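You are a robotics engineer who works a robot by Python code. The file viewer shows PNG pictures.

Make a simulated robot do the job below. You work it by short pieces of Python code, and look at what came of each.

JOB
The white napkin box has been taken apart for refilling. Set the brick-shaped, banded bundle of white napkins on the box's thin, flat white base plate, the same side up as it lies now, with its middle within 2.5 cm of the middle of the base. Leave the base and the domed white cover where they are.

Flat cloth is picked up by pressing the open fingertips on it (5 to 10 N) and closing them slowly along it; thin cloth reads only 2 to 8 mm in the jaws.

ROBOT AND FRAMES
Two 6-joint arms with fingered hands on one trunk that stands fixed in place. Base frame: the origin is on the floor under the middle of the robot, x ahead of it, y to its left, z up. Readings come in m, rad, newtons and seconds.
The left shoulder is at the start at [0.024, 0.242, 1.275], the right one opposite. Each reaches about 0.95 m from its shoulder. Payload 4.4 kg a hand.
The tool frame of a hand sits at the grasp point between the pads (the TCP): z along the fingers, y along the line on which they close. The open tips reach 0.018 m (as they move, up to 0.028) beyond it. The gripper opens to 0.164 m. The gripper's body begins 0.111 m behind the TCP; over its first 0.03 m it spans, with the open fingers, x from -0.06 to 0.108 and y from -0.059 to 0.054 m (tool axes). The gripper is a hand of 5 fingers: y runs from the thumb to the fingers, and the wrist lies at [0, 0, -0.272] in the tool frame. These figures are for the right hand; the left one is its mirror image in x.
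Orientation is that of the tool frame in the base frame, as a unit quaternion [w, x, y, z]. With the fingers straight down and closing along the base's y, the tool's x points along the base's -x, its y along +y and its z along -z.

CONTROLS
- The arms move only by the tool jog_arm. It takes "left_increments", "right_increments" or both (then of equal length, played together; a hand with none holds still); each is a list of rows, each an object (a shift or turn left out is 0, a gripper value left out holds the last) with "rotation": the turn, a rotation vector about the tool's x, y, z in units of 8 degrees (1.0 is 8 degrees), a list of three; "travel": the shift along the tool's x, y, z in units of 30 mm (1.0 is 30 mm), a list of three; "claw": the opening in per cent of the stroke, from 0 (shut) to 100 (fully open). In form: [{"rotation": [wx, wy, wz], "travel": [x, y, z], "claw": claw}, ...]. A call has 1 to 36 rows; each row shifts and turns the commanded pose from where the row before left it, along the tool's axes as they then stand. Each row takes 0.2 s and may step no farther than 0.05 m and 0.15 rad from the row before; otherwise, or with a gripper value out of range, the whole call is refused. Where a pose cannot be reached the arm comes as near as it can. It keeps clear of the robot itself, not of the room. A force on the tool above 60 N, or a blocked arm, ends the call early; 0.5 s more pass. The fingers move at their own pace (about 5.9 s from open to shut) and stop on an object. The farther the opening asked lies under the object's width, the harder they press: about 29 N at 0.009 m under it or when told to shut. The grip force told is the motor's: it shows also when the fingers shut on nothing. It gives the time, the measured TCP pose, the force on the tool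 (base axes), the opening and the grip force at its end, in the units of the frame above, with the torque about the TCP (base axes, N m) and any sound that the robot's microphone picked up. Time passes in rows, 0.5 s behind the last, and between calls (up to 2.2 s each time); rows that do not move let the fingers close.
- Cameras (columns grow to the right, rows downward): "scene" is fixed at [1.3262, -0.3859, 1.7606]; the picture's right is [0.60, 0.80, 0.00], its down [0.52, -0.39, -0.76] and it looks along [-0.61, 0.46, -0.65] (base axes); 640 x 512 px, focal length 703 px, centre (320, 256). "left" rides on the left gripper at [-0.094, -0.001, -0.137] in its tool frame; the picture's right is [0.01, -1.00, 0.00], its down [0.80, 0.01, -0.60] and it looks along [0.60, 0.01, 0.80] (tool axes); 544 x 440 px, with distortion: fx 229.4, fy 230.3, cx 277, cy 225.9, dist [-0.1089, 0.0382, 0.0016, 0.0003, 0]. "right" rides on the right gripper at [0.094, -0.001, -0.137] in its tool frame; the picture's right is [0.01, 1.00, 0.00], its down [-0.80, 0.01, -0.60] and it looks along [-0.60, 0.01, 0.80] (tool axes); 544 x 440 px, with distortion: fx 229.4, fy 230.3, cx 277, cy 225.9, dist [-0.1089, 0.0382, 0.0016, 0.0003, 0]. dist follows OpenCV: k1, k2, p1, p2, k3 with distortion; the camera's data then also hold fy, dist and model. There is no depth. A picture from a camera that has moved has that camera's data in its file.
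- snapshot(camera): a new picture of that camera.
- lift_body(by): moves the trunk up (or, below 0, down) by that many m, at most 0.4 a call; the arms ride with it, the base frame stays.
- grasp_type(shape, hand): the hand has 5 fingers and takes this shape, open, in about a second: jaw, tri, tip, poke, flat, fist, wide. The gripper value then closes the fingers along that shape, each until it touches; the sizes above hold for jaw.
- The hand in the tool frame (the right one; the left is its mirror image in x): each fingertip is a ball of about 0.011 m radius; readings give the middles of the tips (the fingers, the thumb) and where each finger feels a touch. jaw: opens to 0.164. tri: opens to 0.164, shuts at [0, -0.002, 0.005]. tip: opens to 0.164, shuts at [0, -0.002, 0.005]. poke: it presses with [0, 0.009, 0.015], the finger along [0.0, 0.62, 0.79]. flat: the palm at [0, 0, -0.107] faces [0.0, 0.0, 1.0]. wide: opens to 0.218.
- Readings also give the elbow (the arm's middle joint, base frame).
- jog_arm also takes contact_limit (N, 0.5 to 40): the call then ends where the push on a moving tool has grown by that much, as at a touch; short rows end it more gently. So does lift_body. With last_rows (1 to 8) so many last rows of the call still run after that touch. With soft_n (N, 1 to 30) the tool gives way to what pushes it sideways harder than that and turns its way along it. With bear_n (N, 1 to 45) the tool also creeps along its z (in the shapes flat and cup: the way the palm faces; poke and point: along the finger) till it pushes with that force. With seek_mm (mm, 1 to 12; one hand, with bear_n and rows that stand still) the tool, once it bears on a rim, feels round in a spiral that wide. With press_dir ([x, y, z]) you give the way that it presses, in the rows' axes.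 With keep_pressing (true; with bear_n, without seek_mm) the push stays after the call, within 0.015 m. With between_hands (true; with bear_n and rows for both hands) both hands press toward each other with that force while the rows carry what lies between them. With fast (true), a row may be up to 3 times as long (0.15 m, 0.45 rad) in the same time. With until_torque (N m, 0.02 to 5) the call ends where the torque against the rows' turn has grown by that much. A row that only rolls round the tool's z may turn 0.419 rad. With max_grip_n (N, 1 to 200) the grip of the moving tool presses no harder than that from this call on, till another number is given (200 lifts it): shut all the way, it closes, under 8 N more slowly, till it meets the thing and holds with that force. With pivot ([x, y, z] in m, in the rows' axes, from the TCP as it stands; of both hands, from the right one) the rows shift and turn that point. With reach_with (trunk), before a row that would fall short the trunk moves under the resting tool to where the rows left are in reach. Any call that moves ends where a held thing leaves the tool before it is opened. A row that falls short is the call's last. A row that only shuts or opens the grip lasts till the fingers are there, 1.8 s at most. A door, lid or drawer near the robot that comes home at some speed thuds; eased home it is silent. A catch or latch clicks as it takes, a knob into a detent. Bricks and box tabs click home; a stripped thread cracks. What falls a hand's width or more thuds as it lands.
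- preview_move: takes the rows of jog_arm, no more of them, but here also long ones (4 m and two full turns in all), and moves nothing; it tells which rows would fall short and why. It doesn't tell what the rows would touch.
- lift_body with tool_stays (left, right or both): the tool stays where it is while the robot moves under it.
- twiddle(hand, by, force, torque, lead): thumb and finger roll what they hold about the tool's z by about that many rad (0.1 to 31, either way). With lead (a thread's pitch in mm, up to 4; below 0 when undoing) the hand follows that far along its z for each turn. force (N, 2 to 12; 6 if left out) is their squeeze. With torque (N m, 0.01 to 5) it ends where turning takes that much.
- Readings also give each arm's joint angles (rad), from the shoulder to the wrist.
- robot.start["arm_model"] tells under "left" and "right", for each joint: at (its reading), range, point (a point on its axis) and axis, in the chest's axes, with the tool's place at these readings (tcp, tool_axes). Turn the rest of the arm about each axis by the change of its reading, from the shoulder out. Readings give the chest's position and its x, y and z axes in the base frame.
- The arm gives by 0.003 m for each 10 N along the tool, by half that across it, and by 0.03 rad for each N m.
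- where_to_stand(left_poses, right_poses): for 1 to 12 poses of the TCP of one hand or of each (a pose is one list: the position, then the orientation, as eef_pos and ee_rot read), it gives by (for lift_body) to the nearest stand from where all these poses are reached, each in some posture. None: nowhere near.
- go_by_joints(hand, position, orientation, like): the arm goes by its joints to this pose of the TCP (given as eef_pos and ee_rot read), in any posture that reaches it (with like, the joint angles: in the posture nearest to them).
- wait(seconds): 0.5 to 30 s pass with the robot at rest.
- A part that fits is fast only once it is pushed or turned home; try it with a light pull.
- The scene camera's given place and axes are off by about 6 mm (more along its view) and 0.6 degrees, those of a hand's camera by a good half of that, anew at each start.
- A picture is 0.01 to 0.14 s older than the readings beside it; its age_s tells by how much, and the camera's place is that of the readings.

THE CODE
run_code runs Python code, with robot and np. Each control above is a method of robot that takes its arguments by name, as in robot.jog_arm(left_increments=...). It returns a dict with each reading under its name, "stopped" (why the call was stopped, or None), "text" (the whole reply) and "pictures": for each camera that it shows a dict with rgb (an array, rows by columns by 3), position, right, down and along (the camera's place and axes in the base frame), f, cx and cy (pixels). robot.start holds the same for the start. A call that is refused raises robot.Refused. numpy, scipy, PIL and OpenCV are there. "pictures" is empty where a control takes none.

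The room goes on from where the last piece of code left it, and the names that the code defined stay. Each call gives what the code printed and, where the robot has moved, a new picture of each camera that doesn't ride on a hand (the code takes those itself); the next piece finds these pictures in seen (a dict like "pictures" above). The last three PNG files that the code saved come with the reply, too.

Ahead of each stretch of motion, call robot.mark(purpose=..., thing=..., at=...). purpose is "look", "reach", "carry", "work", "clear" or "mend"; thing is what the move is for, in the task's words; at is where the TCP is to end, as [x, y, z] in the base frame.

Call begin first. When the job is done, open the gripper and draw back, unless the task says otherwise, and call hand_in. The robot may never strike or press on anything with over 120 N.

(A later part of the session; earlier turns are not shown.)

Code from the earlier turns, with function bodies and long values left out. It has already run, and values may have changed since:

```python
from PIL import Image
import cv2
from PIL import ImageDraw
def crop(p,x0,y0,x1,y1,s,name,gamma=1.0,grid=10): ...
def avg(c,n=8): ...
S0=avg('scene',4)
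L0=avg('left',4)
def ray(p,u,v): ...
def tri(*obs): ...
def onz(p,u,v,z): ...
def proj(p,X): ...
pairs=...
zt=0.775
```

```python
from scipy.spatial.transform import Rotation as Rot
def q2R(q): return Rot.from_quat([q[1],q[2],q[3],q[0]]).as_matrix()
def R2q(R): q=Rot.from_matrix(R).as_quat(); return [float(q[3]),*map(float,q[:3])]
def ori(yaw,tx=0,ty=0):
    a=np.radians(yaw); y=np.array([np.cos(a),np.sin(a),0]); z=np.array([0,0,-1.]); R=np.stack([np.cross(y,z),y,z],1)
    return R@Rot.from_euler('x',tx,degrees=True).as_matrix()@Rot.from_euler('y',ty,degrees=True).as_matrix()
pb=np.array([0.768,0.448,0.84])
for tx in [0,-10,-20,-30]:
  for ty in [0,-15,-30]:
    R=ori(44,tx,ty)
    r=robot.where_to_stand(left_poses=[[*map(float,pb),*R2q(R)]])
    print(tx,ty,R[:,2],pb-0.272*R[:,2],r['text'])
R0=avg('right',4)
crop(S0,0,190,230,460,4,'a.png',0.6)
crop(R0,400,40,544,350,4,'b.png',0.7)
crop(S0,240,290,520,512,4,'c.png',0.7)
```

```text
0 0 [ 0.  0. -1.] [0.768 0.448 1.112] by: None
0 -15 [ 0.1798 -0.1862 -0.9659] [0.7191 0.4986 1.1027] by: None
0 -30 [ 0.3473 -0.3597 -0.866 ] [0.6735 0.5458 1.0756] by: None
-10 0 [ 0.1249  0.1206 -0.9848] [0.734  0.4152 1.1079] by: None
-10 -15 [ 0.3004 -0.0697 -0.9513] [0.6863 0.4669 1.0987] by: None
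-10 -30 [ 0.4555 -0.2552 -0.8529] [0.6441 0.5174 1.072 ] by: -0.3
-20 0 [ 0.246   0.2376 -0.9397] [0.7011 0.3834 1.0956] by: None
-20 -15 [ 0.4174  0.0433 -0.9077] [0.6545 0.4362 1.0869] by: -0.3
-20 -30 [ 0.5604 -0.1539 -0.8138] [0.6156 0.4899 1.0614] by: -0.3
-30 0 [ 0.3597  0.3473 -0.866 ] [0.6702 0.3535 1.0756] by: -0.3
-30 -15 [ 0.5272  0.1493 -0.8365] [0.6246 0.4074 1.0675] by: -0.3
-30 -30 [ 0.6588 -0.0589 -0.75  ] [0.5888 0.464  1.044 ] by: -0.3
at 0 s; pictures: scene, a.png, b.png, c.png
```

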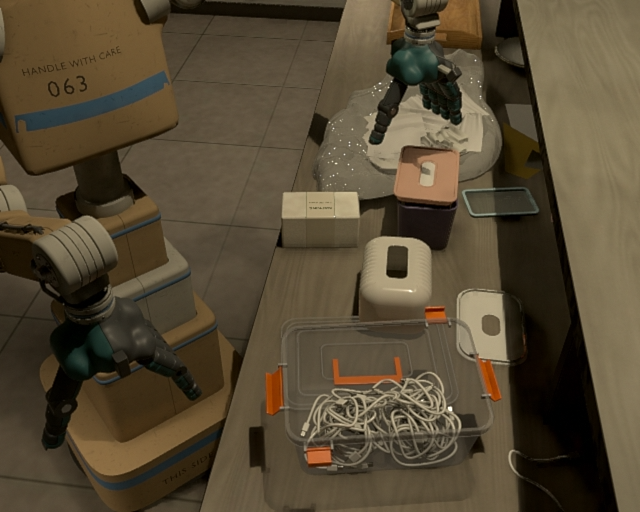

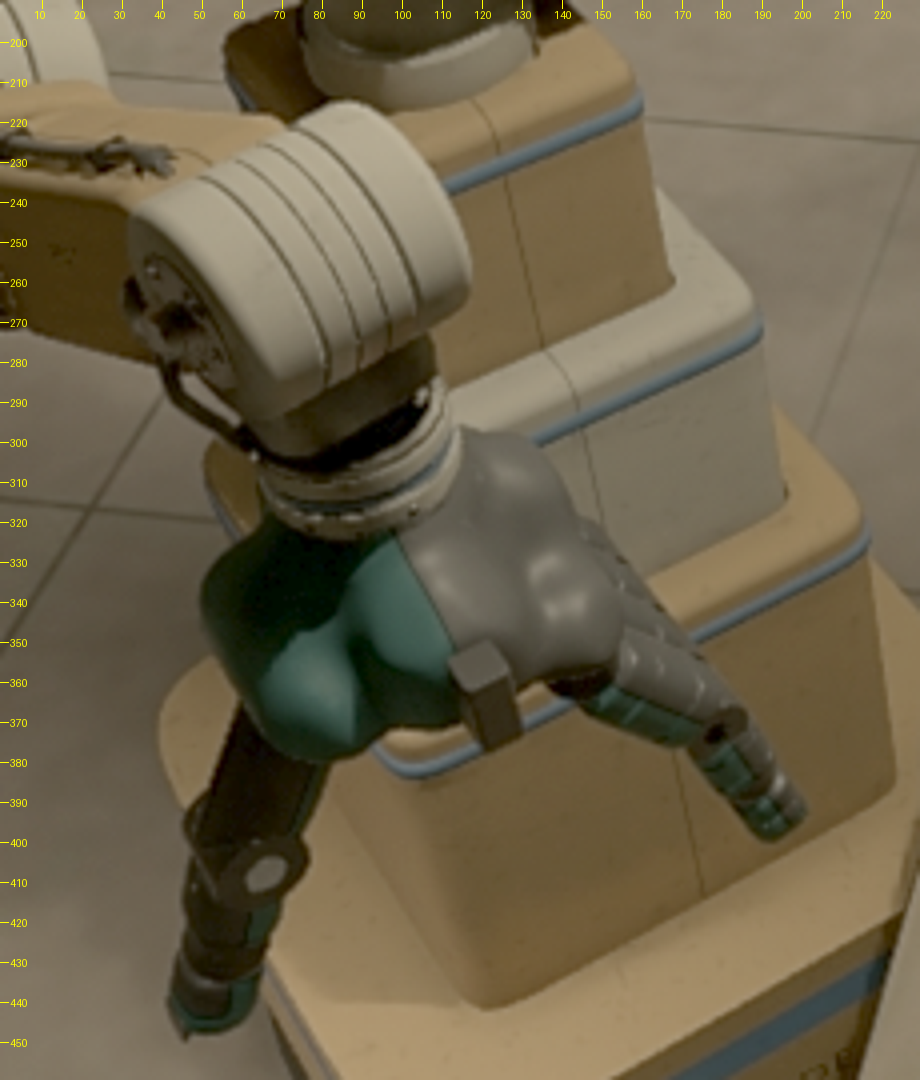

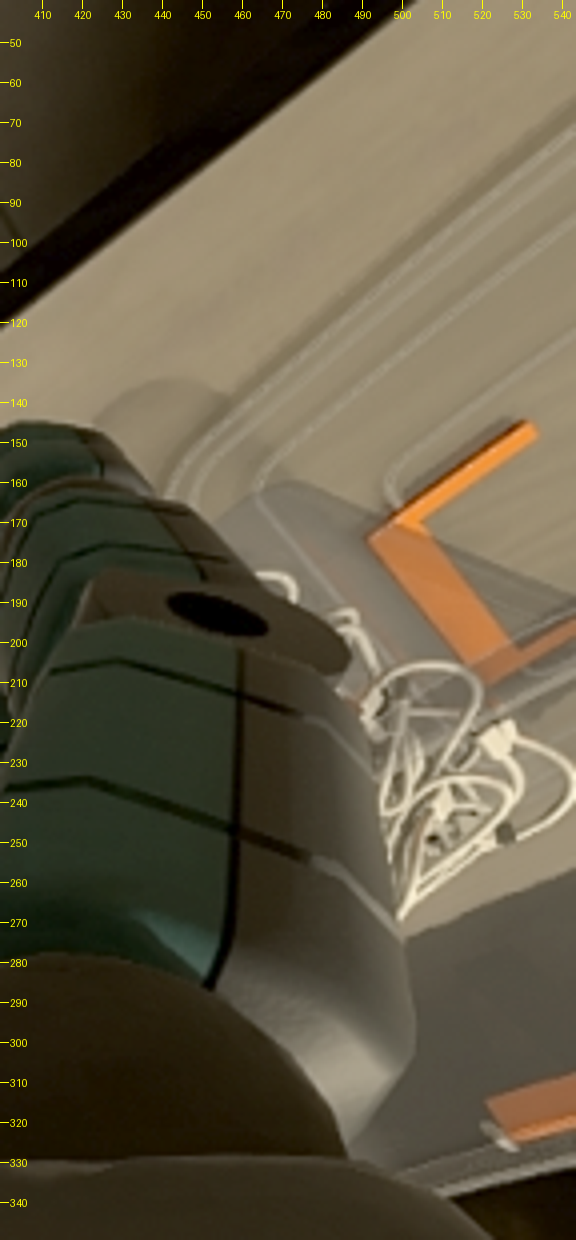

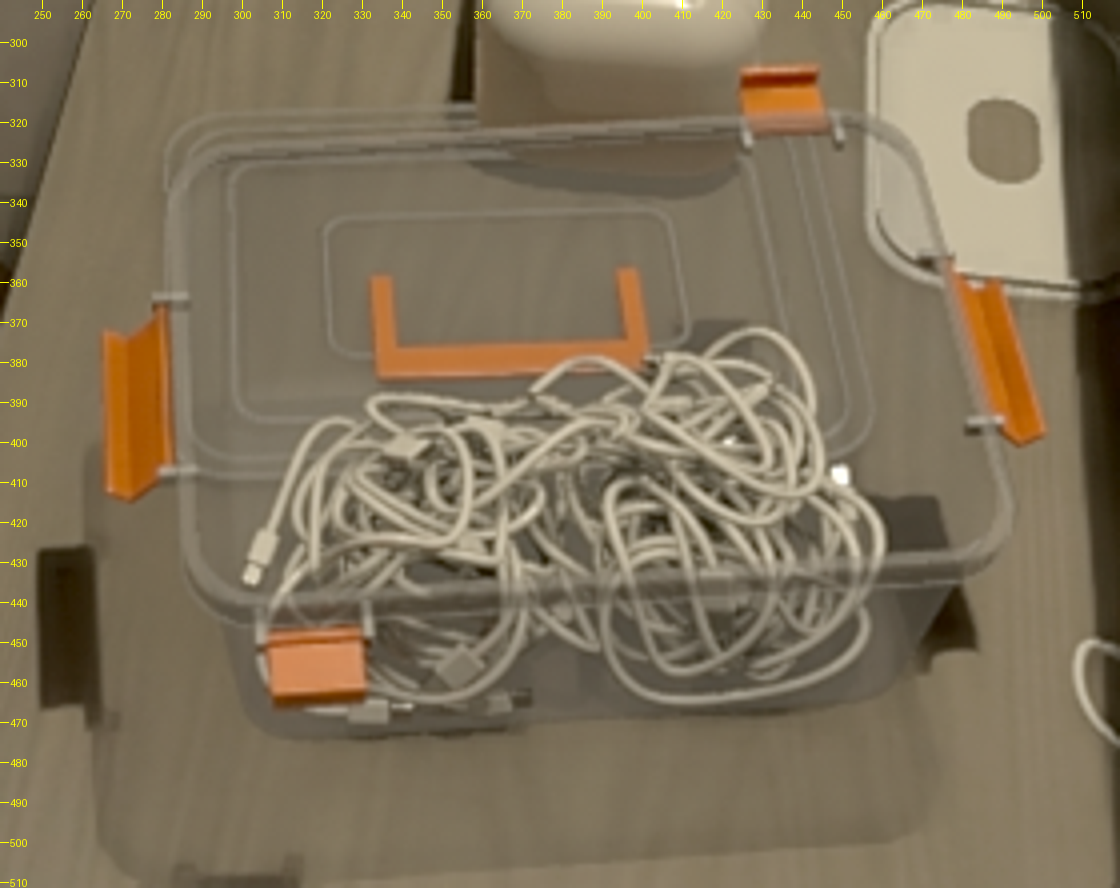

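```python
nn=np.array([0.703,0.711,0]);tt=np.array([0.711,-0.703,0])
def nt(p): p=np.array(p); return np.array([p@nn,p@tt,p[2]])
for k,(a,b) in {'h end':((334,358.5),(532,146)),'h corner':((333.5,384),(491.5,174)),'latch':((306.5,447),(521,316)),'hinge':((305,449),(527,327))}.items():
    x,e=tri((S0,*a),(R0,*b)); print(k,x,nt(x),e)
# shadow of left latch
sh=onz(S0,249,426.5,zt); sh2=onz(S0,249.5,466,zt)
for z in [.88,.9,.92,.94,.96]:
    p=onz(S0,265.5,372.5,z); p2=onz(S0,265.7,411.5,z); print(z,nt(p),(nt(p)-nt(sh))/(z-zt),(nt(p2)-nt(sh2))/(z-zt))
AM=robot.start['arm_model']['left']
chest0=np.array(robot.start['chest position']); CA=np.array(robot.start['chest axes']).T
def fk(q,chest=chest0,CA=CA,AM=AM):
    R=np.eye(3);t=np.zeros(3);pts=[]
    for i in range(7):
        p=np.array(AM['point'][i]);a=np.array(AM['axis'][i]);pts.append(R@p+t)
        Ri=Rot.from_rotvec(a*(q[i]-AM['at'][i])).as_matrix()
        t=t+R@(p-Ri@p);R=R@Ri
    return chest+CA@(R@np.array(AM['tcp'])+t),CA@R@np.array(AM['tool_axes']).T,np.array([chest+CA@p for p in pts])
q0=np.array(robot.start['left_joint angles']);print(fk(q0))
from scipy.optimize import least_squares
idx=[0,1,3,4,5,6];lo=np.array(AM['range'])[idx,0];hi=np.array(AM['range'])[idx,1]
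def ik(p,R,q=q0,chest=chest0,CA=CA):
    def f(x):
        qq=np.zeros(7);qq[idx]=x;a,b,_=fk(qq,chest,CA);return np.r_[a-p,0.3*Rot.from_matrix(b.T@R).as_rotvec()]
    s=least_squares(f,np.clip(np.array(q)[idx],lo+1e-4,hi-1e-4),bounds=(lo,hi));qq=np.zeros(7);qq[idx]=s.x;return qq,np.linalg.norm(s.fun)
for tx,ty in [(-10,-15),(-10,-30),(-15,-25),(-20,-15),(-20,0),(-30,-30),(0,-45),(-10,-45)]:
  for dz in [0,-.1,-.2,-.3]:
    q,e=ik(pb,ori(44,tx,ty),chest=chest0+[0,0,dz]); print(tx,ty,dz,q,round(e,4),fk(q,chest0+[0,0,dz])[2][3])
```

```text
h end [0.6546 0.1511 0.7705] [0.5676 0.3592 0.7705] [0.0067, 0.0067]
h corner [0.7005 0.114  0.7713] [0.5735 0.4179 0.7713] [0.0056, 0.0056]
latch [ 0.8153 -0.0077  0.9347] [0.5677 0.5851 0.9347] [0.0604, 0.0604]
hinge [ 0.8191 -0.0128  0.9445] [0.5667 0.5914 0.9445] [0.0635, 0.0635]
0.88 [0.4721 0.4902 0.88  ] [ 0.2595 -0.3099  1.    ] [ 0.2444 -0.2954  1.    ]
0.9 [0.4763 0.5067 0.9   ] [ 0.2517 -0.1287  1.    ] [ 0.2363 -0.1304  1.    ]
0.92 [0.4805 0.5231 0.92  ] [0.2461 0.0024 1.    ] [ 0.2305 -0.0109  1.    ]
0.94 [0.4847 0.5396 0.94  ] [0.2419 0.1018 1.    ] [0.2261 0.0797 1.    ]
0.96 [0.489 0.556 0.96 ] [0.2385 0.1797 1.    ] [0.2226 0.1507 1.    ]
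(array([0.3837, 0.5622, 1.0028]), array([[-1.    , -0.0008,  0.0046],
       [-0.0009,  1.    , -0.0007],
       [-0.0046, -0.0007, -1.    ]]), array([[0.0244, 0.1708, 1.275 ],
       [0.0247, 0.2428, 1.275 ],
       [0.0249, 0.3489, 1.2755],
       [0.0564, 0.5963, 1.2767],
       [0.1649, 0.606 , 1.2762],
       [0.3825, 0.5624, 1.2748],
       [0.3828, 0.5623, 1.2198]]))
-10 -15 0 [ 1.1239  0.5315  0.      0.1762 -2.5665  1.0733 -2.7535] 0.0192 [0.3662 0.3525 1.1903]
-10 -15 -0.1 [ 1.2597  0.5872  0.      0.1762 -2.5963  1.2487 -2.7347] 0.0031 [0.3765 0.3562 1.1427]
-10 -15 -0.2 [ 1.3203  0.6395  0.      0.337  -2.6143  1.4716 -2.6695] 0.0 [0.3756 0.3662 1.0698]
-10 -15 -0.3 [ 1.5421  0.678   0.      0.176  -2.6785  1.5305 -2.6972] 0.0042 [0.3761 0.3551 1.0489]
-10 -30 0 [ 1.049   0.5962  0.      0.1761 -2.1955  1.0117 -3.    ] 0.0102 [0.3501 0.3802 1.1757]
-10 -30 -0.1 [ 1.0029  0.669   0.      0.5381 -2.2493  1.2762 -2.7666] 0.0 [0.3356 0.4065 1.0732]
-10 -30 -0.2 [ 1.0728  0.7339  0.      0.6749 -2.2581  1.4567 -2.6519] 0.0 [0.3388 0.4188 1.0047]
-10 -30 -0.3 [ 1.2456  0.7789  0.      0.6223 -2.2929  1.5855 -2.6266] 0.0 [0.3517 0.4152 0.9646]
-15 -25 0 [ 0.9887  0.5668  0.      0.3474 -2.3686  1.0238 -2.8544] 0.0 [0.3424 0.3769 1.1528]
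-15 -25 -0.1 [ 0.9347  0.6407  0.      0.7277 -2.3973  1.3014 -2.6526] 0.0 [0.3262 0.4043 1.0486]
-15 -25 -0.2 [ 1.0283  0.7052  0.      0.8206 -2.3895  1.4811 -2.5803] 0.0 [0.3357 0.4147 0.9867]
-15 -25 -0.3 [ 1.1993  0.7511  0.      0.7712 -2.4067  1.6153 -2.5694] 0.0 [0.3516 0.4117 0.9461]
-20 -15 0 [ 0.9442  0.5036  0.      0.5278 -2.6814  1.0934 -2.6258] 0.0 [0.3383 0.3612 1.1301]
-20 -15 -0.1 [ 0.947   0.5706  0.      0.7999 -2.6676  1.3628 -2.5453] 0.0 [0.3344 0.3819 1.0409]
-20 -15 -0.2 [ 1.0517  0.6312  0.      0.8744 -2.6462  1.5469 -2.5202] 0.0 [0.3473 0.3906 0.9819]
-20 -15 -0.3 [ 1.2247  0.6764  0.      0.8174 -2.6528  1.6749 -2.5363] 0.0 [0.3638 0.3872 0.9433]
-20 0 0 [ 1.1739  0.4634  0.      0.1257 -2.8623  1.0275 -2.5955] 0.0316 [0.3767 0.3254 1.1979]
-20 0 -0.1 [ 1.0955  0.5175  0.      0.5781 -2.8623  1.4149 -2.5285] 0.0267 [0.3631 0.3509 1.0791]
-20 0 -0.2 [ 1.1769  0.565   0.      0.6962 -2.8623  1.6138 -2.5216] 0.0238 [0.3702 0.3577 1.0122]
-20 0 -0.3 [ 1.3161  0.6112  0.      0.6918 -2.8623  1.7411 -2.5446] 0.0274 [0.3784 0.3578 0.9648]
-30 -30 0 [ 0.6555  0.5527  0.      0.899  -2.4431  0.9038 -2.7333] 0.0 [0.2676 0.4006 1.0607]
-30 -30 -0.1 [ 0.6818  0.64    0.      1.1176 -2.4453  1.1251 -2.5972] 0.0 [0.2692 0.4248 0.9823]
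-30 -30 -0.2 [ 0.7783  0.724   0.      1.2132 -2.4084  1.3083 -2.5214] 0.0 [0.2855 0.4414 0.9217]
-30 -30 -0.3 [ 0.9313  0.7898  0.      1.2116 -2.376   1.4665 -2.4916] 0.0 [0.3089 0.4469 0.8742]
0 -45 0 [ 0.8915  0.6512  0.      0.3444 -1.8554  1.1054 -3.002 ] 0.0397 [0.3168 0.4113 1.1381]
0 -45 -0.1 [ 1.0603  0.7217  0.      0.2381 -1.8777  1.2471 -3.002 ] 0.015 [0.3385 0.4165 1.0989]
0 -45 -0.2 [ 1.2292  0.7826  0.      0.1757 -1.9467  1.3724 -2.9447] 0.0031 [0.3497 0.4178 1.0601]
0 -45 -0.3 [ 1.3782  0.8335  0.      0.1755 -2.022   1.4843 -2.85  ] 0.0021 [0.3506 0.4178 1.0133]
-10 -45 0 [ 0.7923  0.6399  0.      0.5311 -1.8975  1.0203 -3.002 ] 0.0253 [0.2963 0.4163 1.1095]
-10 -45 -0.1 [ 0.9001  0.7207  0.      0.5382 -1.887   1.1791 -2.9587] 0.0 [0.3115 0.4305 1.0528]
-10 -45 -0.2 [ 0.9308  0.7999  0.      0.7416 -1.9153  1.3224 -2.7535] 0.0 [0.3075 0.4497 0.976 ]
-10 -45 -0.3 [ 1.067   0.8592  0.      0.7597 -1.9428  1.4545 -2.6566] 0.0 [0.3198 0.4536 0.9244]
at 0 s; pictures: none, as the robot has not moved
```

```python
st=robot.start
Rr=q2R(st['right_ee_rot']);pr=np.array(st['right_eef_pos'])
def tool_plane(p,u,v,x,R=Rr,pos=pr):
    o,d=ray(p,u,v);o=R.T@(o-pos);d=R.T@d;return o+d*(x-o[0])/d[0]
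x,e=tri((S0,179,372),(R0,454,193))
print('finger disc cam',tool_plane(R0,454,193,0.054),'scene',tool_plane(S0,179,372,-0.054), 'tip scene',tool_plane(S0,194,392.5,-0.043),'base',tool_plane(S0,144,358,-0.054))
print('thumb disc cam',tool_plane(R0,137,255,0.013),'scene',tool_plane(S0,66,407.5,-0.013),'tip scene',tool_plane(S0,52,439,0))
print('tips proj',proj(R0,pr+np.array(st['right_fingertips'])@Rr.T),proj(S0,pr+np.array(st['right_fingertips'])@Rr.T))
Rl=q2R(st['left_ee_rot']);pl=np.array(st['left_eef_pos'])
print('left tips proj',proj(S0,pl+np.array(st['left_fingertips'])@Rl.T))
crop(S0,360,0,480,160,7,'a.png',0.6)
crop(R0,60,130,520,380,3,'b.png',0.5,20)
def rows_between(p0,Ra,p1,Rb,n):
    rv=Rot.from_matrix(Ra.T@Rb).as_rotvec();rows=[];R=Ra
    for i in range(n):
        rows.append({'travel':list(map(float,R.T@(p1-p0)/n/0.03)),'rotation':list(map(float,rv/n/np.radians(8)))});R=R@Rot.from_rotvec(rv/n).as_matrix()
    return rows
for tx,ty in [(-30,-30),(-20,-15),(-15,-25),(-10,-25)]:
    print(tx,ty,robot.preview_move(left_increments=rows_between(pl,Rl,pb,ori(44,tx,ty),12))['text'])
```

```text
finger disc cam [ 0.054   0.0708 -0.0583] scene [-0.054   0.0765 -0.0644] tip scene [-0.043   0.0966  0.0054] base [-0.054   0.0347 -0.1213]
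thumb disc cam [ 0.013  -0.0732 -0.0534] scene [-0.013  -0.0671 -0.0572] tip scene [ 0.     -0.0957  0.0021]
tips proj [[417.2059 160.0288]
 [403.0305 198.1695]
 [391.532  228.5686]
 [382.3569 254.8074]
 [150.7053 213.6792]] [[163.8821 357.9231]
 [172.8098 369.854 ]
 [181.8874 381.7231]
 [192.445  394.2599]
 [ 52.3566 440.0369]]
left tips proj [[456.022  124.2013]
 [446.8861 118.5347]
 [437.1279 113.8426]
 [428.5595 108.4619]
 [375.7864 142.1279]]
-30 -30 every row is in reach
left fingertips at the last pose, as now bent (base frame): [[0.846, 0.467, 0.905], [0.833, 0.491, 0.892], [0.822, 0.513, 0.88], [0.809, 0.536, 0.867], [0.707, 0.388, 0.793]]
-20 -15 every row is in reach
left fingertips at the last pose, as now bent (base frame): [[0.857, 0.475, 0.881], [0.839, 0.497, 0.873], [0.822, 0.518, 0.867], [0.805, 0.54, 0.86], [0.701, 0.383, 0.808]]
-15 -25 every row is in reach
left fingertips at the last pose, as now bent (base frame): [[0.857, 0.477, 0.88], [0.841, 0.498, 0.868], [0.825, 0.518, 0.857], [0.809, 0.539, 0.845], [0.7, 0.381, 0.816]]
-10 -25 left hand would fall short: row 12 (row 12: the arm is stretched; short by 0.014 m and 0.035 rad; the last pose is in reach with the trunk moved by -0.05 m; with reach_with the robot looks for a place from which the rows are in reach)
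left fingertips at the last pose, as now bent (base frame): [[0.859, 0.478, 0.872], [0.842, 0.499, 0.86], [0.826, 0.519, 0.849], [0.809, 0.539, 0.837], [0.698, 0.379, 0.824]]
at 0 s; pictures: scene, a.png, b.png
```

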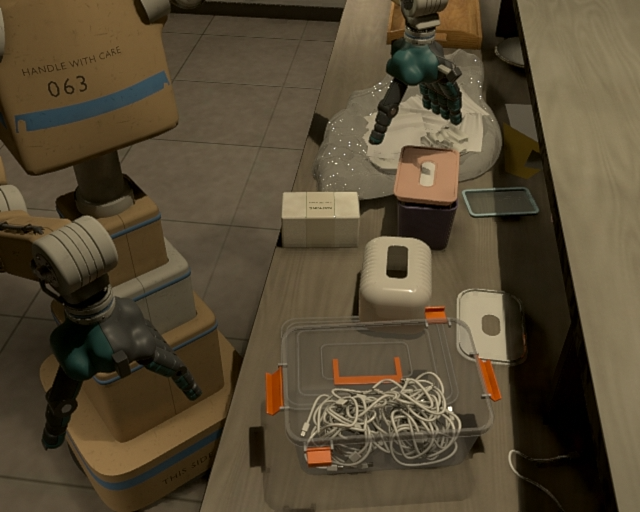

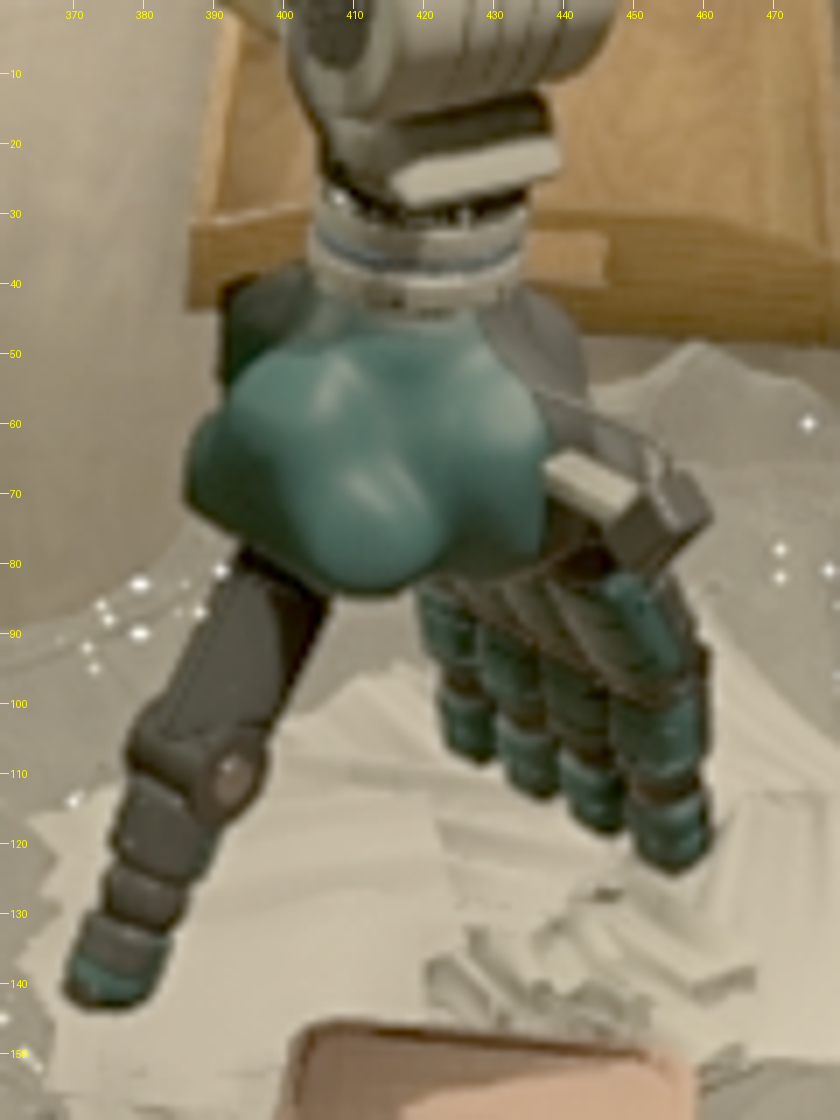

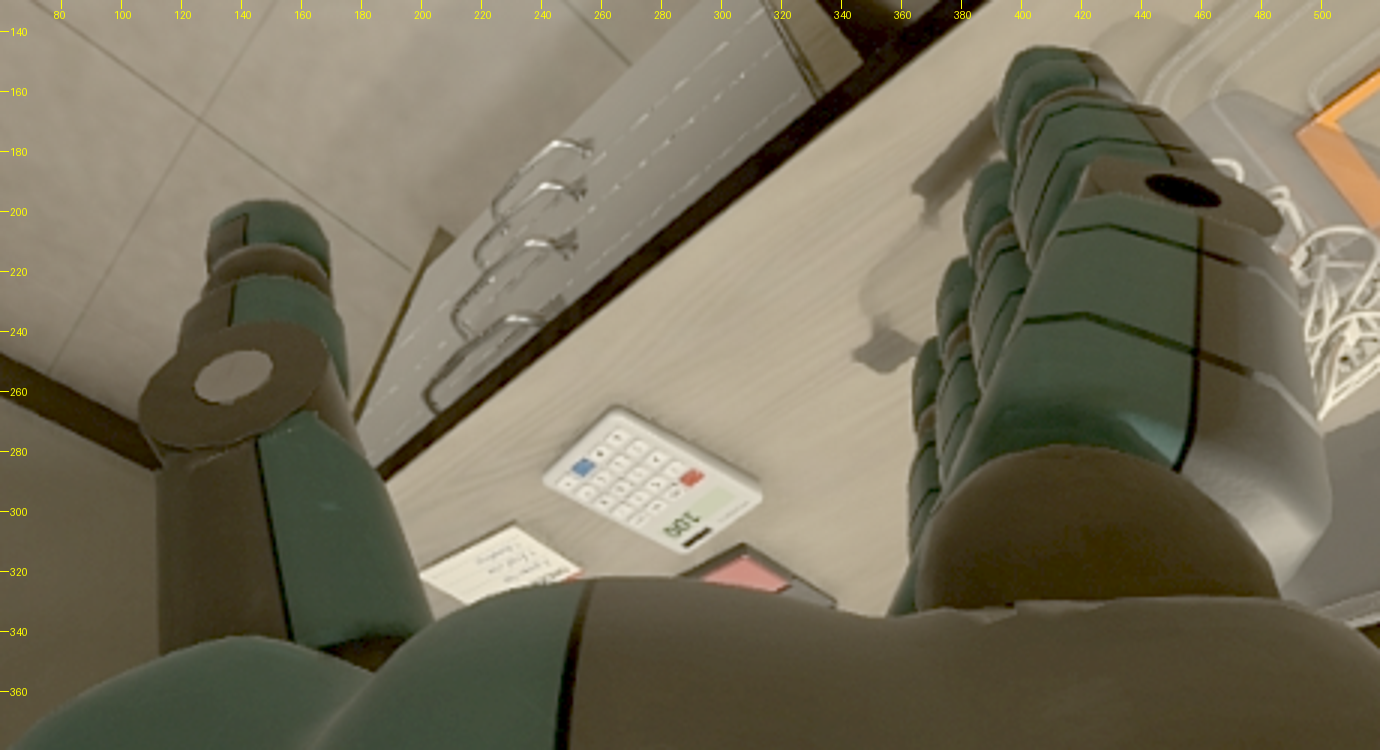

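```python
bc=np.array([0.344,0.355,0.828]); pb=np.array([0.768,0.448,0.832])
def cont(p0,Ra,p1,Rb,q,ch0,ch1,n=12):
    rv=Rot.from_matrix(Ra.T@Rb).as_rotvec();em=0
    for s in np.linspace(0,1,n+1)[1:]:
        q,e=ik(p0+(p1-p0)*s,Ra@Rot.from_rotvec(rv*s).as_matrix(),q,ch0+(ch1-ch0)*s);em=max(em,e)
    return q,e,em
for tx,ty in [(-10,-25),(-8,-30),(-5,-30),(-5,-35),(-8,-35),(-3,-40)]:
  for dz in [0,-.1,-.14]:
    ch=chest0+[0,0,dz]
    q,e,em=cont(pl,Rl,bc,ori(143.3,tx,ty),q0,chest0,ch); P_=fk(q,ch)[2]
    q2,e2=ik(pb,ori(44,tx,ty),np.array([1,.67,0,.6,-2.25,1.3,-2.7]),ch);P2=fk(q2,ch)[2]
    w=pb-0.272*ori(44,tx,ty)[:,2]
    print(tx,ty,dz,'pick',q.round(2),round(e,3),round(em,3),'elb',P_[3].round(3),'| place',q2.round(2),round(e2,3),'d',round(np.linalg.norm(w-P2[1]),3),P2[3].round(3),P2[5].round(3))
# base outline in plan view
def plan(p,z,x0,x1,y0,y1,s=2000,g=0.6):
    xs=np.arange(x0,x1,1/s);ys=np.arange(y1,y0,-1/s);X,Y=np.meshgrid(xs,ys)
    W=X[...,None]*tt+Y[...,None]*nn+np.array([0,0,z])
    uv=proj(p,W.reshape(-1,3)).reshape(*X.shape,2).astype(np.float32)
    a=cv2.remap(p['rgb'],uv[...,0],uv[...,1],cv2.INTER_CUBIC);a=(255*(a/255.)**g).astype(np.uint8)
    im=Image.fromarray(a);d=ImageDraw.Draw(im)
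    for x in np.arange(np.ceil(x0/.02)*.02,x1,.02): d.line([((x-x0)*s,0),((x-x0)*s,8)],fill='yellow');d.text(((x-x0)*s-10,9),f'{x:.2f}',fill='yellow')
    for y in np.arange(np.ceil(y0/.02)*.02,y1,.02): d.line([(0,(y1-y)*s),(8,(y1-y)*s)],fill='yellow');d.text((10,(y1-y)*s-5),f'{y:.2f}',fill='yellow')
    return im
plan(S0,0.779,0.08,0.40,0.74,0.98,3000).save('a.png')
```

```text
-10 -25 0 pick [-0.1   0.51  0.    2.29 -2.86  2.01 -0.49] 0.075 0.075 elb [0.014 0.415 0.965] | place [ 1.07  0.57  0.    0.18 -2.32  1.01 -2.92] 0.014 d 0.7 [0.355 0.371 1.177] [0.642 0.493 1.076]
-10 -25 -0.1 pick [-0.09  0.85  0.    2.5  -2.54  2.01 -0.17] 0.082 0.082 elb [0.023 0.51  0.942] | place [ 1.06  0.64  0.    0.45 -2.36  1.28 -2.75] 0.0 d 0.677 [0.349 0.392 1.087] [0.657 0.501 1.075]
-10 -25 -0.14 pick [ 0.03  1.1   0.    2.51 -2.21  2.01  0.05] 0.08 0.08 elb [0.062 0.557 0.975] | place [ 1.07  0.67  0.    0.55 -2.37  1.37 -2.69] 0.0 d 0.671 [0.347 0.399 1.053] [0.657 0.501 1.075]
-8 -30 0 pick [-0.13  0.54  0.    2.34 -2.86  1.97 -0.47] 0.087 0.087 elb [0.003 0.424 0.971] | place [ 1.04  0.59  0.    0.18 -2.19  1.02 -2.99] 0.018 d 0.705 [0.349 0.381 1.173] [0.631 0.511 1.068]
-8 -30 -0.1 pick [-0.13  0.63  0.    2.51 -2.86  2.01 -0.4 ] 0.078 0.078 elb [0.004 0.452 0.889] | place [ 1.09  0.66  0.    0.35 -2.24  1.24 -2.85] 0.0 d 0.68 [0.349 0.397 1.097] [0.65  0.523 1.065]
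-8 -30 -0.14 pick [ 0.01  1.03  0.    2.51 -2.36  2.01 -0.04] 0.085 0.085 elb [0.055 0.545 0.952] | place [ 1.07  0.69  0.    0.49 -2.25  1.34 -2.76] 0.0 d 0.674 [0.344 0.407 1.057] [0.65  0.523 1.065]
-5 -30 0 pick [-0.16  0.54  0.    2.36 -2.86  1.92 -0.45] 0.08 0.08 elb [-0.007  0.424  0.971] | place [ 1.04  0.6   0.    0.18 -2.18  1.05 -2.97] 0.026 d 0.716 [0.349 0.382 1.174] [0.63  0.514 1.071]
-5 -30 -0.1 pick [-0.12  0.62  0.    2.51 -2.86  2.01 -0.38] 0.068 0.068 elb [0.008 0.448 0.886] | place [ 1.17  0.66  0.    0.18 -2.23  1.22 -2.91] 0.006 d 0.691 [0.36  0.389 1.125] [0.651 0.527 1.067]
-5 -30 -0.14 pick [ 0.01  0.99  0.    2.51 -2.4   2.01 -0.04] 0.077 0.077 elb [0.054 0.538 0.94 ] | place [ 1.23  0.69  0.    0.18 -2.25  1.29 -2.88] 0.002 d 0.685 [0.363 0.39  1.107] [0.657 0.53  1.067]
-5 -35 0 pick [-0.2   0.58  0.    2.39 -2.86  1.87 -0.43] 0.098 0.098 elb [-0.02   0.436  0.981] | place [ 0.98  0.62  0.    0.24 -2.07  1.06 -3.  ] 0.026 d 0.715 [0.338 0.392 1.159] [0.62  0.527 1.06 ]
-5 -35 -0.1 pick [-0.11  0.65  0.    2.51 -2.86  2.01 -0.38] 0.077 0.077 elb [0.012 0.457 0.892] | place [ 1.14  0.68  0.    0.18 -2.11  1.21 -2.97] 0.005 d 0.689 [0.354 0.397 1.119] [0.641 0.543 1.054]
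-5 -35 -0.14 pick [-0.07  0.68  0.    2.51 -2.86  2.01 -0.37] 0.086 0.086 elb [0.025 0.465 0.858] | place [ 1.15  0.71  0.    0.27 -2.13  1.29 -2.9 ] 0.0 d 0.682 [0.352 0.404 1.085] [0.646 0.547 1.054]
-8 -35 0 pick [-0.17  0.58  0.    2.38 -2.86  1.91 -0.46] 0.104 0.104 elb [-0.011  0.436  0.979] | place [ 0.96  0.61  0.    0.29 -2.08  1.03 -3.  ] 0.019 d 0.705 [0.334 0.393 1.151] [0.619 0.524 1.057]
-8 -35 -0.1 pick [-0.12  0.66  0.    2.51 -2.86  2.01 -0.4 ] 0.085 0.085 elb [0.009 0.46  0.895] | place [ 1.03  0.68  0.    0.41 -2.12  1.23 -2.88] 0.0 d 0.678 [0.338 0.409 1.083] [0.637 0.539 1.053]
-8 -35 -0.14 pick [-0.08  0.69  0.    2.51 -2.86  2.01 -0.39] 0.094 0.094 elb [0.022 0.469 0.861] | place [ 1.01  0.71  0.    0.54 -2.13  1.31 -2.79] 0.0 d 0.672 [0.332 0.418 1.044] [0.637 0.539 1.053]
-3 -40 0 pick [-0.25  0.63  0.    2.42 -2.86  1.78 -0.4 ] 0.112 0.112 elb [-0.038  0.449  0.993] | place [ 0.92  0.63  0.    0.31 -1.96  1.08 -3.  ] 0.033 d 0.722 [0.325 0.402 1.144] [0.608 0.539 1.051]
-3 -40 -0.1 pick [-0.09  0.67  0.    2.51 -2.86  2.01 -0.36] 0.087 0.087 elb [0.019 0.463 0.897] | place [ 1.1   0.7   0.    0.21 -1.99  1.22 -3.  ] 0.009 d 0.694 [0.346 0.407 1.107] [0.629 0.559 1.041]
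-3 -40 -0.14 pick [-0.06  0.7   0.    2.51 -2.86  2.01 -0.35] 0.091 0.091 elb [0.032 0.471 0.863] | place [ 1.17  0.73  0.    0.18 -2.02  1.27 -2.98] 0.003 d 0.687 [0.352 0.408 1.092] [0.635 0.564 1.04 ]
at 0 s; pictures: a.png
```

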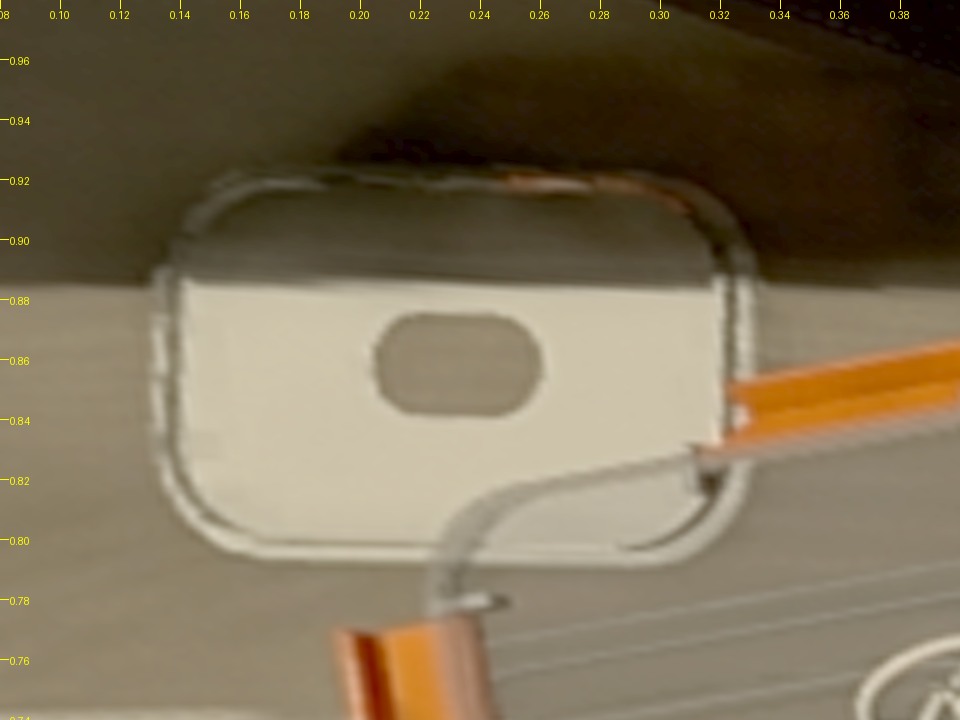

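```python
bc=np.array([0.344,0.355,0.838]); pb=np.array([0.768,0.448,0.841])
for tx,ty in [(10,25),(12,20),(10,20),(14,15),(12,15),(8,25)]:
  for dz in [-.1,-.14]:
    ch=chest0+[0,0,dz]
    q,e,em=cont(pl,Rl,bc,ori(143.3,tx,ty),q0,chest0,ch); P_=fk(q,ch)[2]
    q2,e2,em2=cont(bc,ori(143.3,tx,ty),pb,ori(225,tx,ty),q,ch,ch);P2=fk(q2,ch)[2]
    w=pb-0.272*ori(225,tx,ty)[:,2]
    print(tx,ty,dz,'pick',q.round(2),round(e,3),round(em,3),'elb',P_[3].round(3),'| place',q2.round(2),round(e2,3),round(em2,3),'d',round(np.linalg.norm(w-P2[1]),3),P2[3].round(3),P2[5].round(3))
  R=ori(143.3,tx,ty);print('   cam tip',bc+R@[-0.108,0,-0.137],bc+R@[-0.115,0,-0.16])
print('pink edge',[onz(L0,*q,0.917) for q in [(262,198),(330,143),(400,88)]],[onz(S0,*q,0.92) for q in [(400.5,150),(393.5,190)]])
plan(S0,0.86,-0.2,0.45,0.35,0.98,1500).save('a.png')
```

```text
10 25 -0.1 pick [ 0.06  1.14  0.    1.96 -1.49  1.7  -0.23] 0.0 0.0 elb [0.068 0.564 1.029] | place [ 1.05  0.64  0.    0.51 -2.37  1.3   0.44] 0.0 0.0 d 0.674 [0.346 0.395 1.083] [0.656 0.499 1.084]
10 25 -0.14 pick [ 0.08  1.26  0.    1.98 -1.37  1.67 -0.19] 0.0 0.0 elb [0.072 0.578 1.029] | place [ 1.06  0.67  0.    0.59 -2.37  1.39  0.48] 0.0 0.0 d 0.669 [0.345 0.401 1.052] [0.656 0.499 1.084]
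   cam tip [0.4262 0.488  0.9153] [0.4333 0.5028 0.9329]
12 20 -0.1 pick [-0.01  1.22  0.    2.05 -1.51  1.57 -0.2 ] 0.0 0.0 elb [0.051 0.575 1.053] | place [ 1.06  0.61  0.    0.54 -2.5   1.33  0.49] 0.0 0.0 d 0.672 [0.35  0.385 1.081] [0.665 0.476 1.091]
12 20 -0.14 pick [ 0.01  1.37  0.    2.07 -1.38  1.51 -0.18] 0.0 0.0 elb [0.056 0.589 1.063] | place [ 1.08  0.64  0.    0.61 -2.49  1.42  0.53] 0.0 0.0 d 0.667 [0.351 0.39  1.052] [0.665 0.476 1.091]
   cam tip [0.4174 0.4853 0.9278] [0.4228 0.4993 0.9466]
10 20 -0.1 pick [ 0.03  1.18  0.    2.04 -1.54  1.65 -0.18] 0.0 0.0 elb [0.06  0.569 1.04 ] | place [ 1.13  0.62  0.    0.39 -2.49  1.3   0.44] 0.0 0.0 d 0.679 [0.36  0.378 1.105] [0.671 0.482 1.093]
10 20 -0.14 pick [ 0.05  1.31  0.    2.06 -1.41  1.6  -0.14] 0.0 0.0 elb [0.065 0.584 1.046] | place [ 1.14  0.64  0.    0.49 -2.49  1.4   0.49] 0.0 0.0 d 0.675 [0.359 0.385 1.071] [0.671 0.482 1.093]
   cam tip [0.4199 0.4835 0.9284] [0.4258 0.497  0.9473]
14 15 -0.1 pick [-0.08  1.31  0.    2.13 -1.55  1.43 -0.17] 0.0 0.0 elb [0.037 0.585 1.082] | place [ 1.08  0.58  0.    0.55 -2.62  1.35  0.54] 0.0 0.0 d 0.671 [0.356 0.373 1.082] [0.673 0.453 1.096]
14 15 -0.14 pick [-0.08  1.51  0.    2.16 -1.38  1.31 -0.16] 0.0 0.0 elb [0.043 0.596 1.111] | place [ 1.1   0.61  0.    0.62 -2.62  1.44  0.56] 0.0 0.0 d 0.667 [0.357 0.378 1.053] [0.673 0.453 1.096]
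   cam tip [0.4073 0.4822 0.9393] [0.4109 0.4953 0.9591]
12 15 -0.1 pick [-0.04  1.26  0.    2.13 -1.58  1.52 -0.14] 0.0 0.0 elb [0.045 0.579 1.065] | place [ 1.15  0.58  0.    0.41 -2.61  1.32  0.5 ] 0.0 0.0 d 0.678 [0.365 0.367 1.106] [0.68  0.459 1.098]
12 15 -0.14 pick [-0.02  1.43  0.    2.15 -1.43  1.43 -0.12] 0.0 0.0 elb [0.05  0.593 1.084] | place [ 1.16  0.61  0.    0.5  -2.61  1.42  0.53] 0.0 0.0 d 0.674 [0.364 0.373 1.072] [0.68  0.459 1.098]
   cam tip [0.4101 0.48   0.9401] [0.4143 0.4928 0.9601]
8 25 -0.1 pick [ 0.09  1.11  0.    1.95 -1.52  1.77 -0.2 ] 0.0 0.0 elb [0.076 0.558 1.019] | place [ 1.14  0.64  0.    0.33 -2.36  1.27  0.37] 0.0 0.0 d 0.681 [0.358 0.386 1.111] [0.662 0.505 1.085]
8 25 -0.14 pick [ 0.12  1.21  0.    1.98 -1.4   1.74 -0.15] 0.0 0.0 elb [0.082 0.573 1.016] | place [ 1.13  0.67  0.    0.46 -2.37  1.38  0.44] 0.0 0.0 d 0.676 [0.354 0.395 1.072] [0.662 0.505 1.085]
   cam tip [0.4283 0.4864 0.9158] [0.4359 0.5008 0.9335]
pink edge [array([0.3575, 0.5796, 0.917 ]), array([0.4167, 0.5125, 0.917 ]), array([0.4648, 0.4574, 0.917 ])] [array([0.3565, 0.5714, 0.92  ]), array([0.4633, 0.4558, 0.92  ])]
at 0 s; pictures: a.png
```

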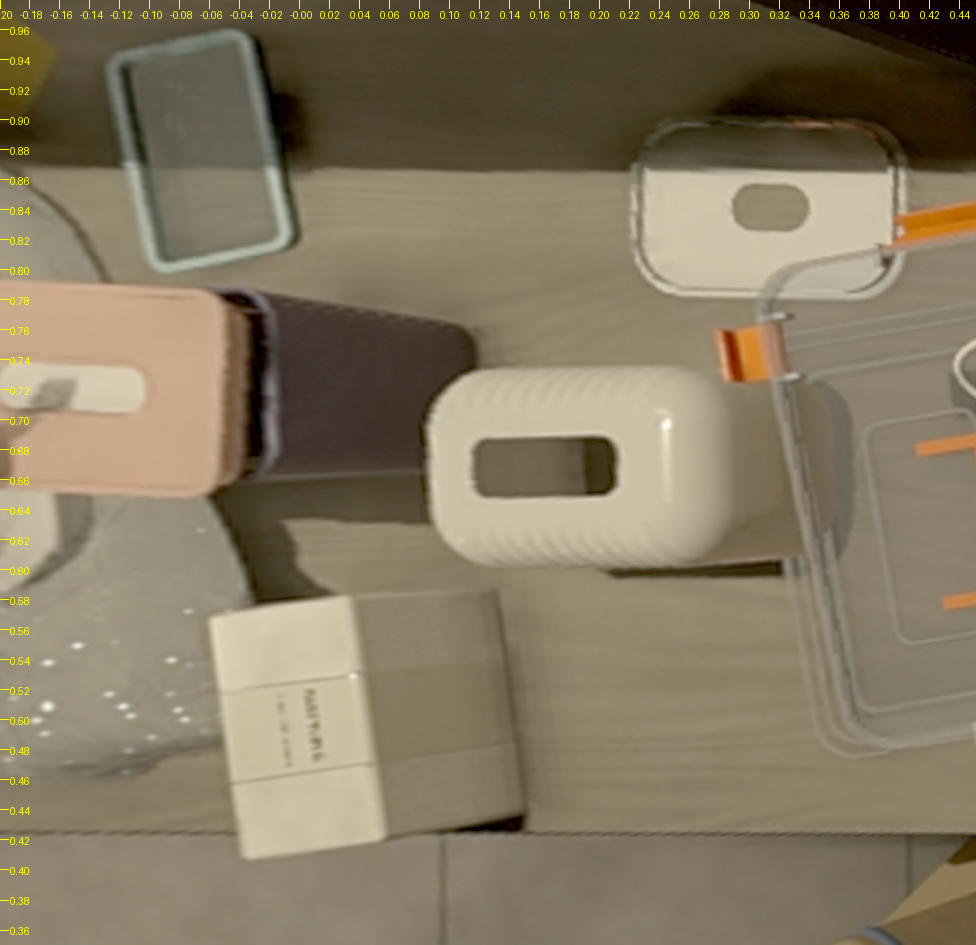

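```python
top=np.array([[0.258,0.317,0.857],[0.357,0.450,0.857],[0.4325,0.395,0.857],[0.333,0.2613,0.857]])
print([nt(p) for p in top])
for z in [0.78,0.80,0.82]:
    print(z,'L',[nt(onz(L0,*q,z))[:2] for q in [(297,177),(320,190),(337,213),(330,240),(300,265)]],'S',[nt(onz(S0,*q,z))[:2] for q in [(360,199.5),(380,197.5),(392,194),(319,188),(314,172)]])
im=plan(L0,0.80,-0.25,0.2,0.35,0.8,2000)
d=ImageDraw.Draw(im);pts=[((nt(p)[1]+.25)*2000,(0.8-nt(p)[0])*2000) for p in top];d.line(pts+pts[:1],fill='red')
R=ori(143.3,12,18)
for x in [-.043,-.014,.014,.043]:
    p=nt(bc+R@[x,0.071,0.013]);print(p);u,v=(p[1]+.25)*2000,(0.8-p[0])*2000;d.ellipse([u-22,v-22,u+22,v+22],outline='cyan')
im.save('a.png')
```

```text
[array([ 0.4068, -0.0394,  0.857 ]), array([ 0.5709, -0.0625,  0.857 ]), array([0.5849, 0.0298, 0.857 ]), array([0.4199, 0.0531, 0.857 ])]
0.78 L [array([ 0.6001, -0.1466]), array([ 0.5536, -0.1353]), array([ 0.4934, -0.1439]), array([ 0.4505, -0.1941]), array([ 0.4409, -0.2858])] S [array([ 0.5718, -0.1422]), array([ 0.6182, -0.1566]), array([ 0.6457, -0.1747]), array([ 0.4691, -0.1762]), array([ 0.4474, -0.2434])]
0.8 L [array([ 0.608 , -0.1412]), array([ 0.5641, -0.1306]), array([ 0.5073, -0.1387]), array([ 0.4668, -0.1861]), array([ 0.4578, -0.2726])] S [array([ 0.5735, -0.1145]), array([ 0.619 , -0.1286]), array([ 0.646 , -0.1464]), array([ 0.4729, -0.1479]), array([ 0.4517, -0.2136])]
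0.82 L [array([ 0.6159, -0.1359]), array([ 0.5746, -0.1259]), array([ 0.5213, -0.1335]), array([ 0.4832, -0.178 ]), array([ 0.4747, -0.2594])] S [array([ 0.5753, -0.0869]), array([ 0.6198, -0.1007]), array([ 0.6462, -0.1181]), array([ 0.4768, -0.1195]), array([ 0.456 , -0.1839])]
[ 0.5219 -0.0736  0.7981]
[ 0.4943 -0.0716  0.8069]
[ 0.4677 -0.0697  0.8154]
[ 0.4401 -0.0677  0.8241]
at 0 s; pictures: a.png
```

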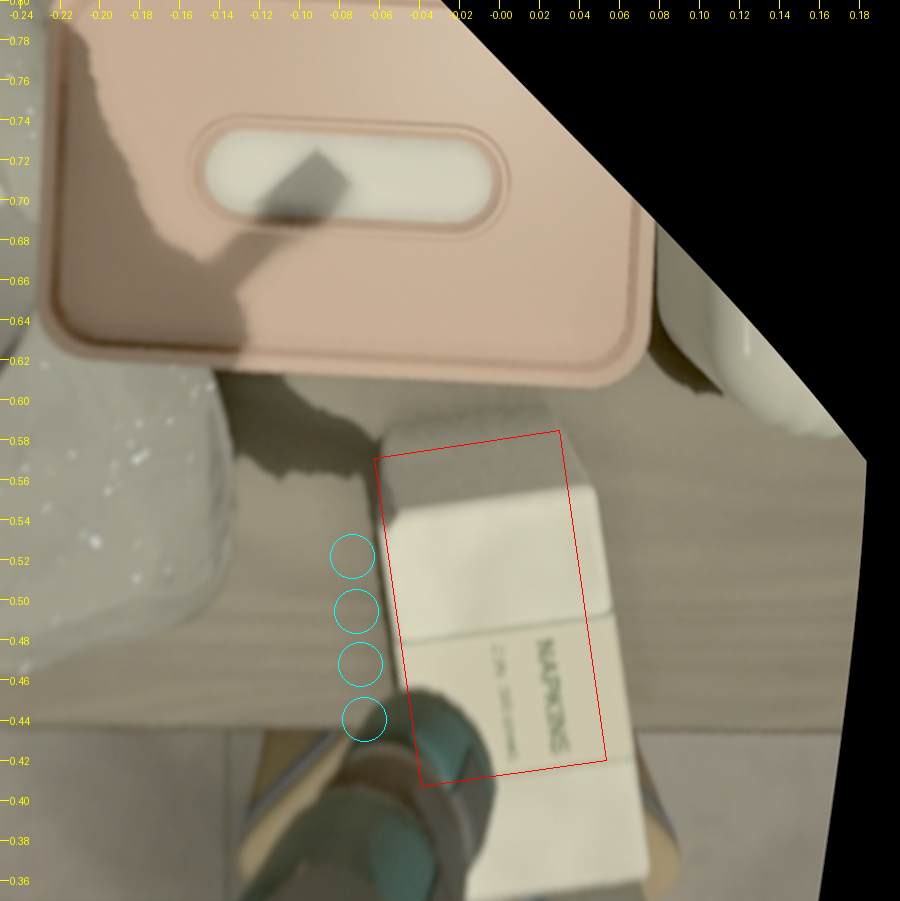

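```python
def ori(yaw,tx=0,ty=0):
    a=np.radians(yaw); y=np.array([np.cos(a),np.sin(a),0]); z=np.array([0,0,-1.]); R=np.stack([np.cross(y,z),y,z],1)
    return R@Rot.from_euler('y',ty,degrees=True).as_matrix()@Rot.from_euler('x',tx,degrees=True).as_matrix()
def rows_from(poses,claw=None):
    rows=[]
    for i,((p0,Ra),(p1,Rb)) in enumerate(zip(poses[:-1],poses[1:])):
        r={'travel':list(map(float,Ra.T@(p1-p0)/0.03)),'rotation':list(map(float,Rot.from_matrix(Ra.T@Rb).as_rotvec()/np.radians(8)))}
        if claw is not None: r['claw']=float(claw)
        rows.append(r)
    return rows
def ease(n): s=np.linspace(0,1,n+1); return s*s*(3-2*s)
def line(p0,Ra,p1,Rb,n):
    rv=Rot.from_matrix(Ra.T@Rb).as_rotvec()
    return [(p0+(p1-p0)*s,Ra@Rot.from_rotvec(rv*s).as_matrix()) for s in ease(n)]
def pose(r): return np.array(r['left_eef_pos']),q2R(r['left_ee_rot'])
TX,TY=11,19
Rg=ori(143.3,TX,TY); gc=np.array([0.345,0.356,0.826]); pg=gc-Rg@[0,-0.0015,0.014]
print(pg,'cam corner',[ (pg+Rg@c) for c in np.array([[-0.108,0.012,-0.127],[-0.108,-0.012,-0.127],[-0.115,0,-0.15]])])
pre=np.array([pg[0],pg[1],0.9966])
path=line(pl,Rl,pre,Rg,13);q=q0
for p,R in path: q,e=ik(p,R,q);print(q.round(2),round(e,4),'low tip',min((p+R@[x,0.085,0.01])[2] for x in [-.043,.043]).round(3))
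ch=chest0+[0,0,-.12]
q,e=ik(pg,Rg,q,ch);print('pick',q,e)
Rp=ori(224.8,TX,TY);pp=np.array([0.768,0.447,0.829])-Rp@[0,-0.0015,0.014]
for dz in [0,.04,.08,.14]:
    q2,e=ik(pp+[0,0,dz],Rp,[1.06,.61,0,.54,-2.5,1.33,.49],ch);print('place',dz,q2,round(e,4))
print(robot.preview_move(left_increments=rows_from(path,80))['text'])
```

```text
[0.3443 0.362  0.8387] cam corner [array([0.4003, 0.4973, 0.9193]), array([0.42  , 0.4844, 0.9236]), array([0.415 , 0.5047, 0.9405])]
[ 0.05  1.51  0.    1.74 -1.62  1.62 -1.39] 0.0 low tip 0.986
[ 0.06  1.51  0.    1.74 -1.62  1.63 -1.36] 0.0 low tip 0.986
[ 0.06  1.5   0.    1.76 -1.61  1.64 -1.3 ] 0.0 low tip 0.984
[ 0.07  1.49  0.    1.78 -1.59  1.66 -1.21] 0.0 low tip 0.981
[ 0.08  1.47  0.    1.8  -1.56  1.68 -1.09] 0.0 low tip 0.978
[ 0.08  1.46  0.    1.83 -1.53  1.68 -0.96] 0.0 low tip 0.975
[ 0.08  1.45  0.    1.87 -1.49  1.68 -0.81] 0.0 low tip 0.971
[ 0.07  1.45  0.    1.91 -1.45  1.65 -0.66] 0.0 low tip 0.968
[ 0.06  1.45  0.    1.95 -1.41  1.62 -0.52] 0.0 low tip 0.965
[ 0.05  1.46  0.    1.99 -1.37  1.58 -0.39] 0.0 low tip 0.962
[ 0.03  1.46  0.    2.02 -1.34  1.53 -0.28] 0.0 low tip 0.96
[ 0.01  1.47  0.    2.05 -1.32  1.49 -0.19] 0.0 low tip 0.959
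[ 0.    1.47  0.    2.07 -1.31  1.47 -0.13] 0.0 low tip 0.958
[-0.    1.47  0.    2.08 -1.31  1.46 -0.11] 0.0 low tip 0.958
pick [-0.0118  1.322   0.      2.0656 -1.4483  1.5231 -0.1226] 5.1621954039723956e-14
place 0 [ 1.0563  0.6253  0.      0.616  -2.5133  1.4112  0.5978] 0.0
place 0.04 [ 1.0906  0.6491  0.      0.6588 -2.5112  1.4873  0.6213] 0.0
place 0.08 [ 1.1406  0.6705  0.      0.6718 -2.5125  1.5519  0.6341] 0.0
place 0.14 [ 1.243   0.6971  0.      0.6389 -2.5267  1.6282  0.6342] 0.0
every row is in reach
left fingertips at the last pose, as now bent (base frame): [[0.289, 0.441, 0.963], [0.273, 0.419, 0.972], [0.257, 0.398, 0.981], [0.24, 0.376, 0.991], [0.421, 0.307, 1.014]]
at 0 s; pictures: scene
```

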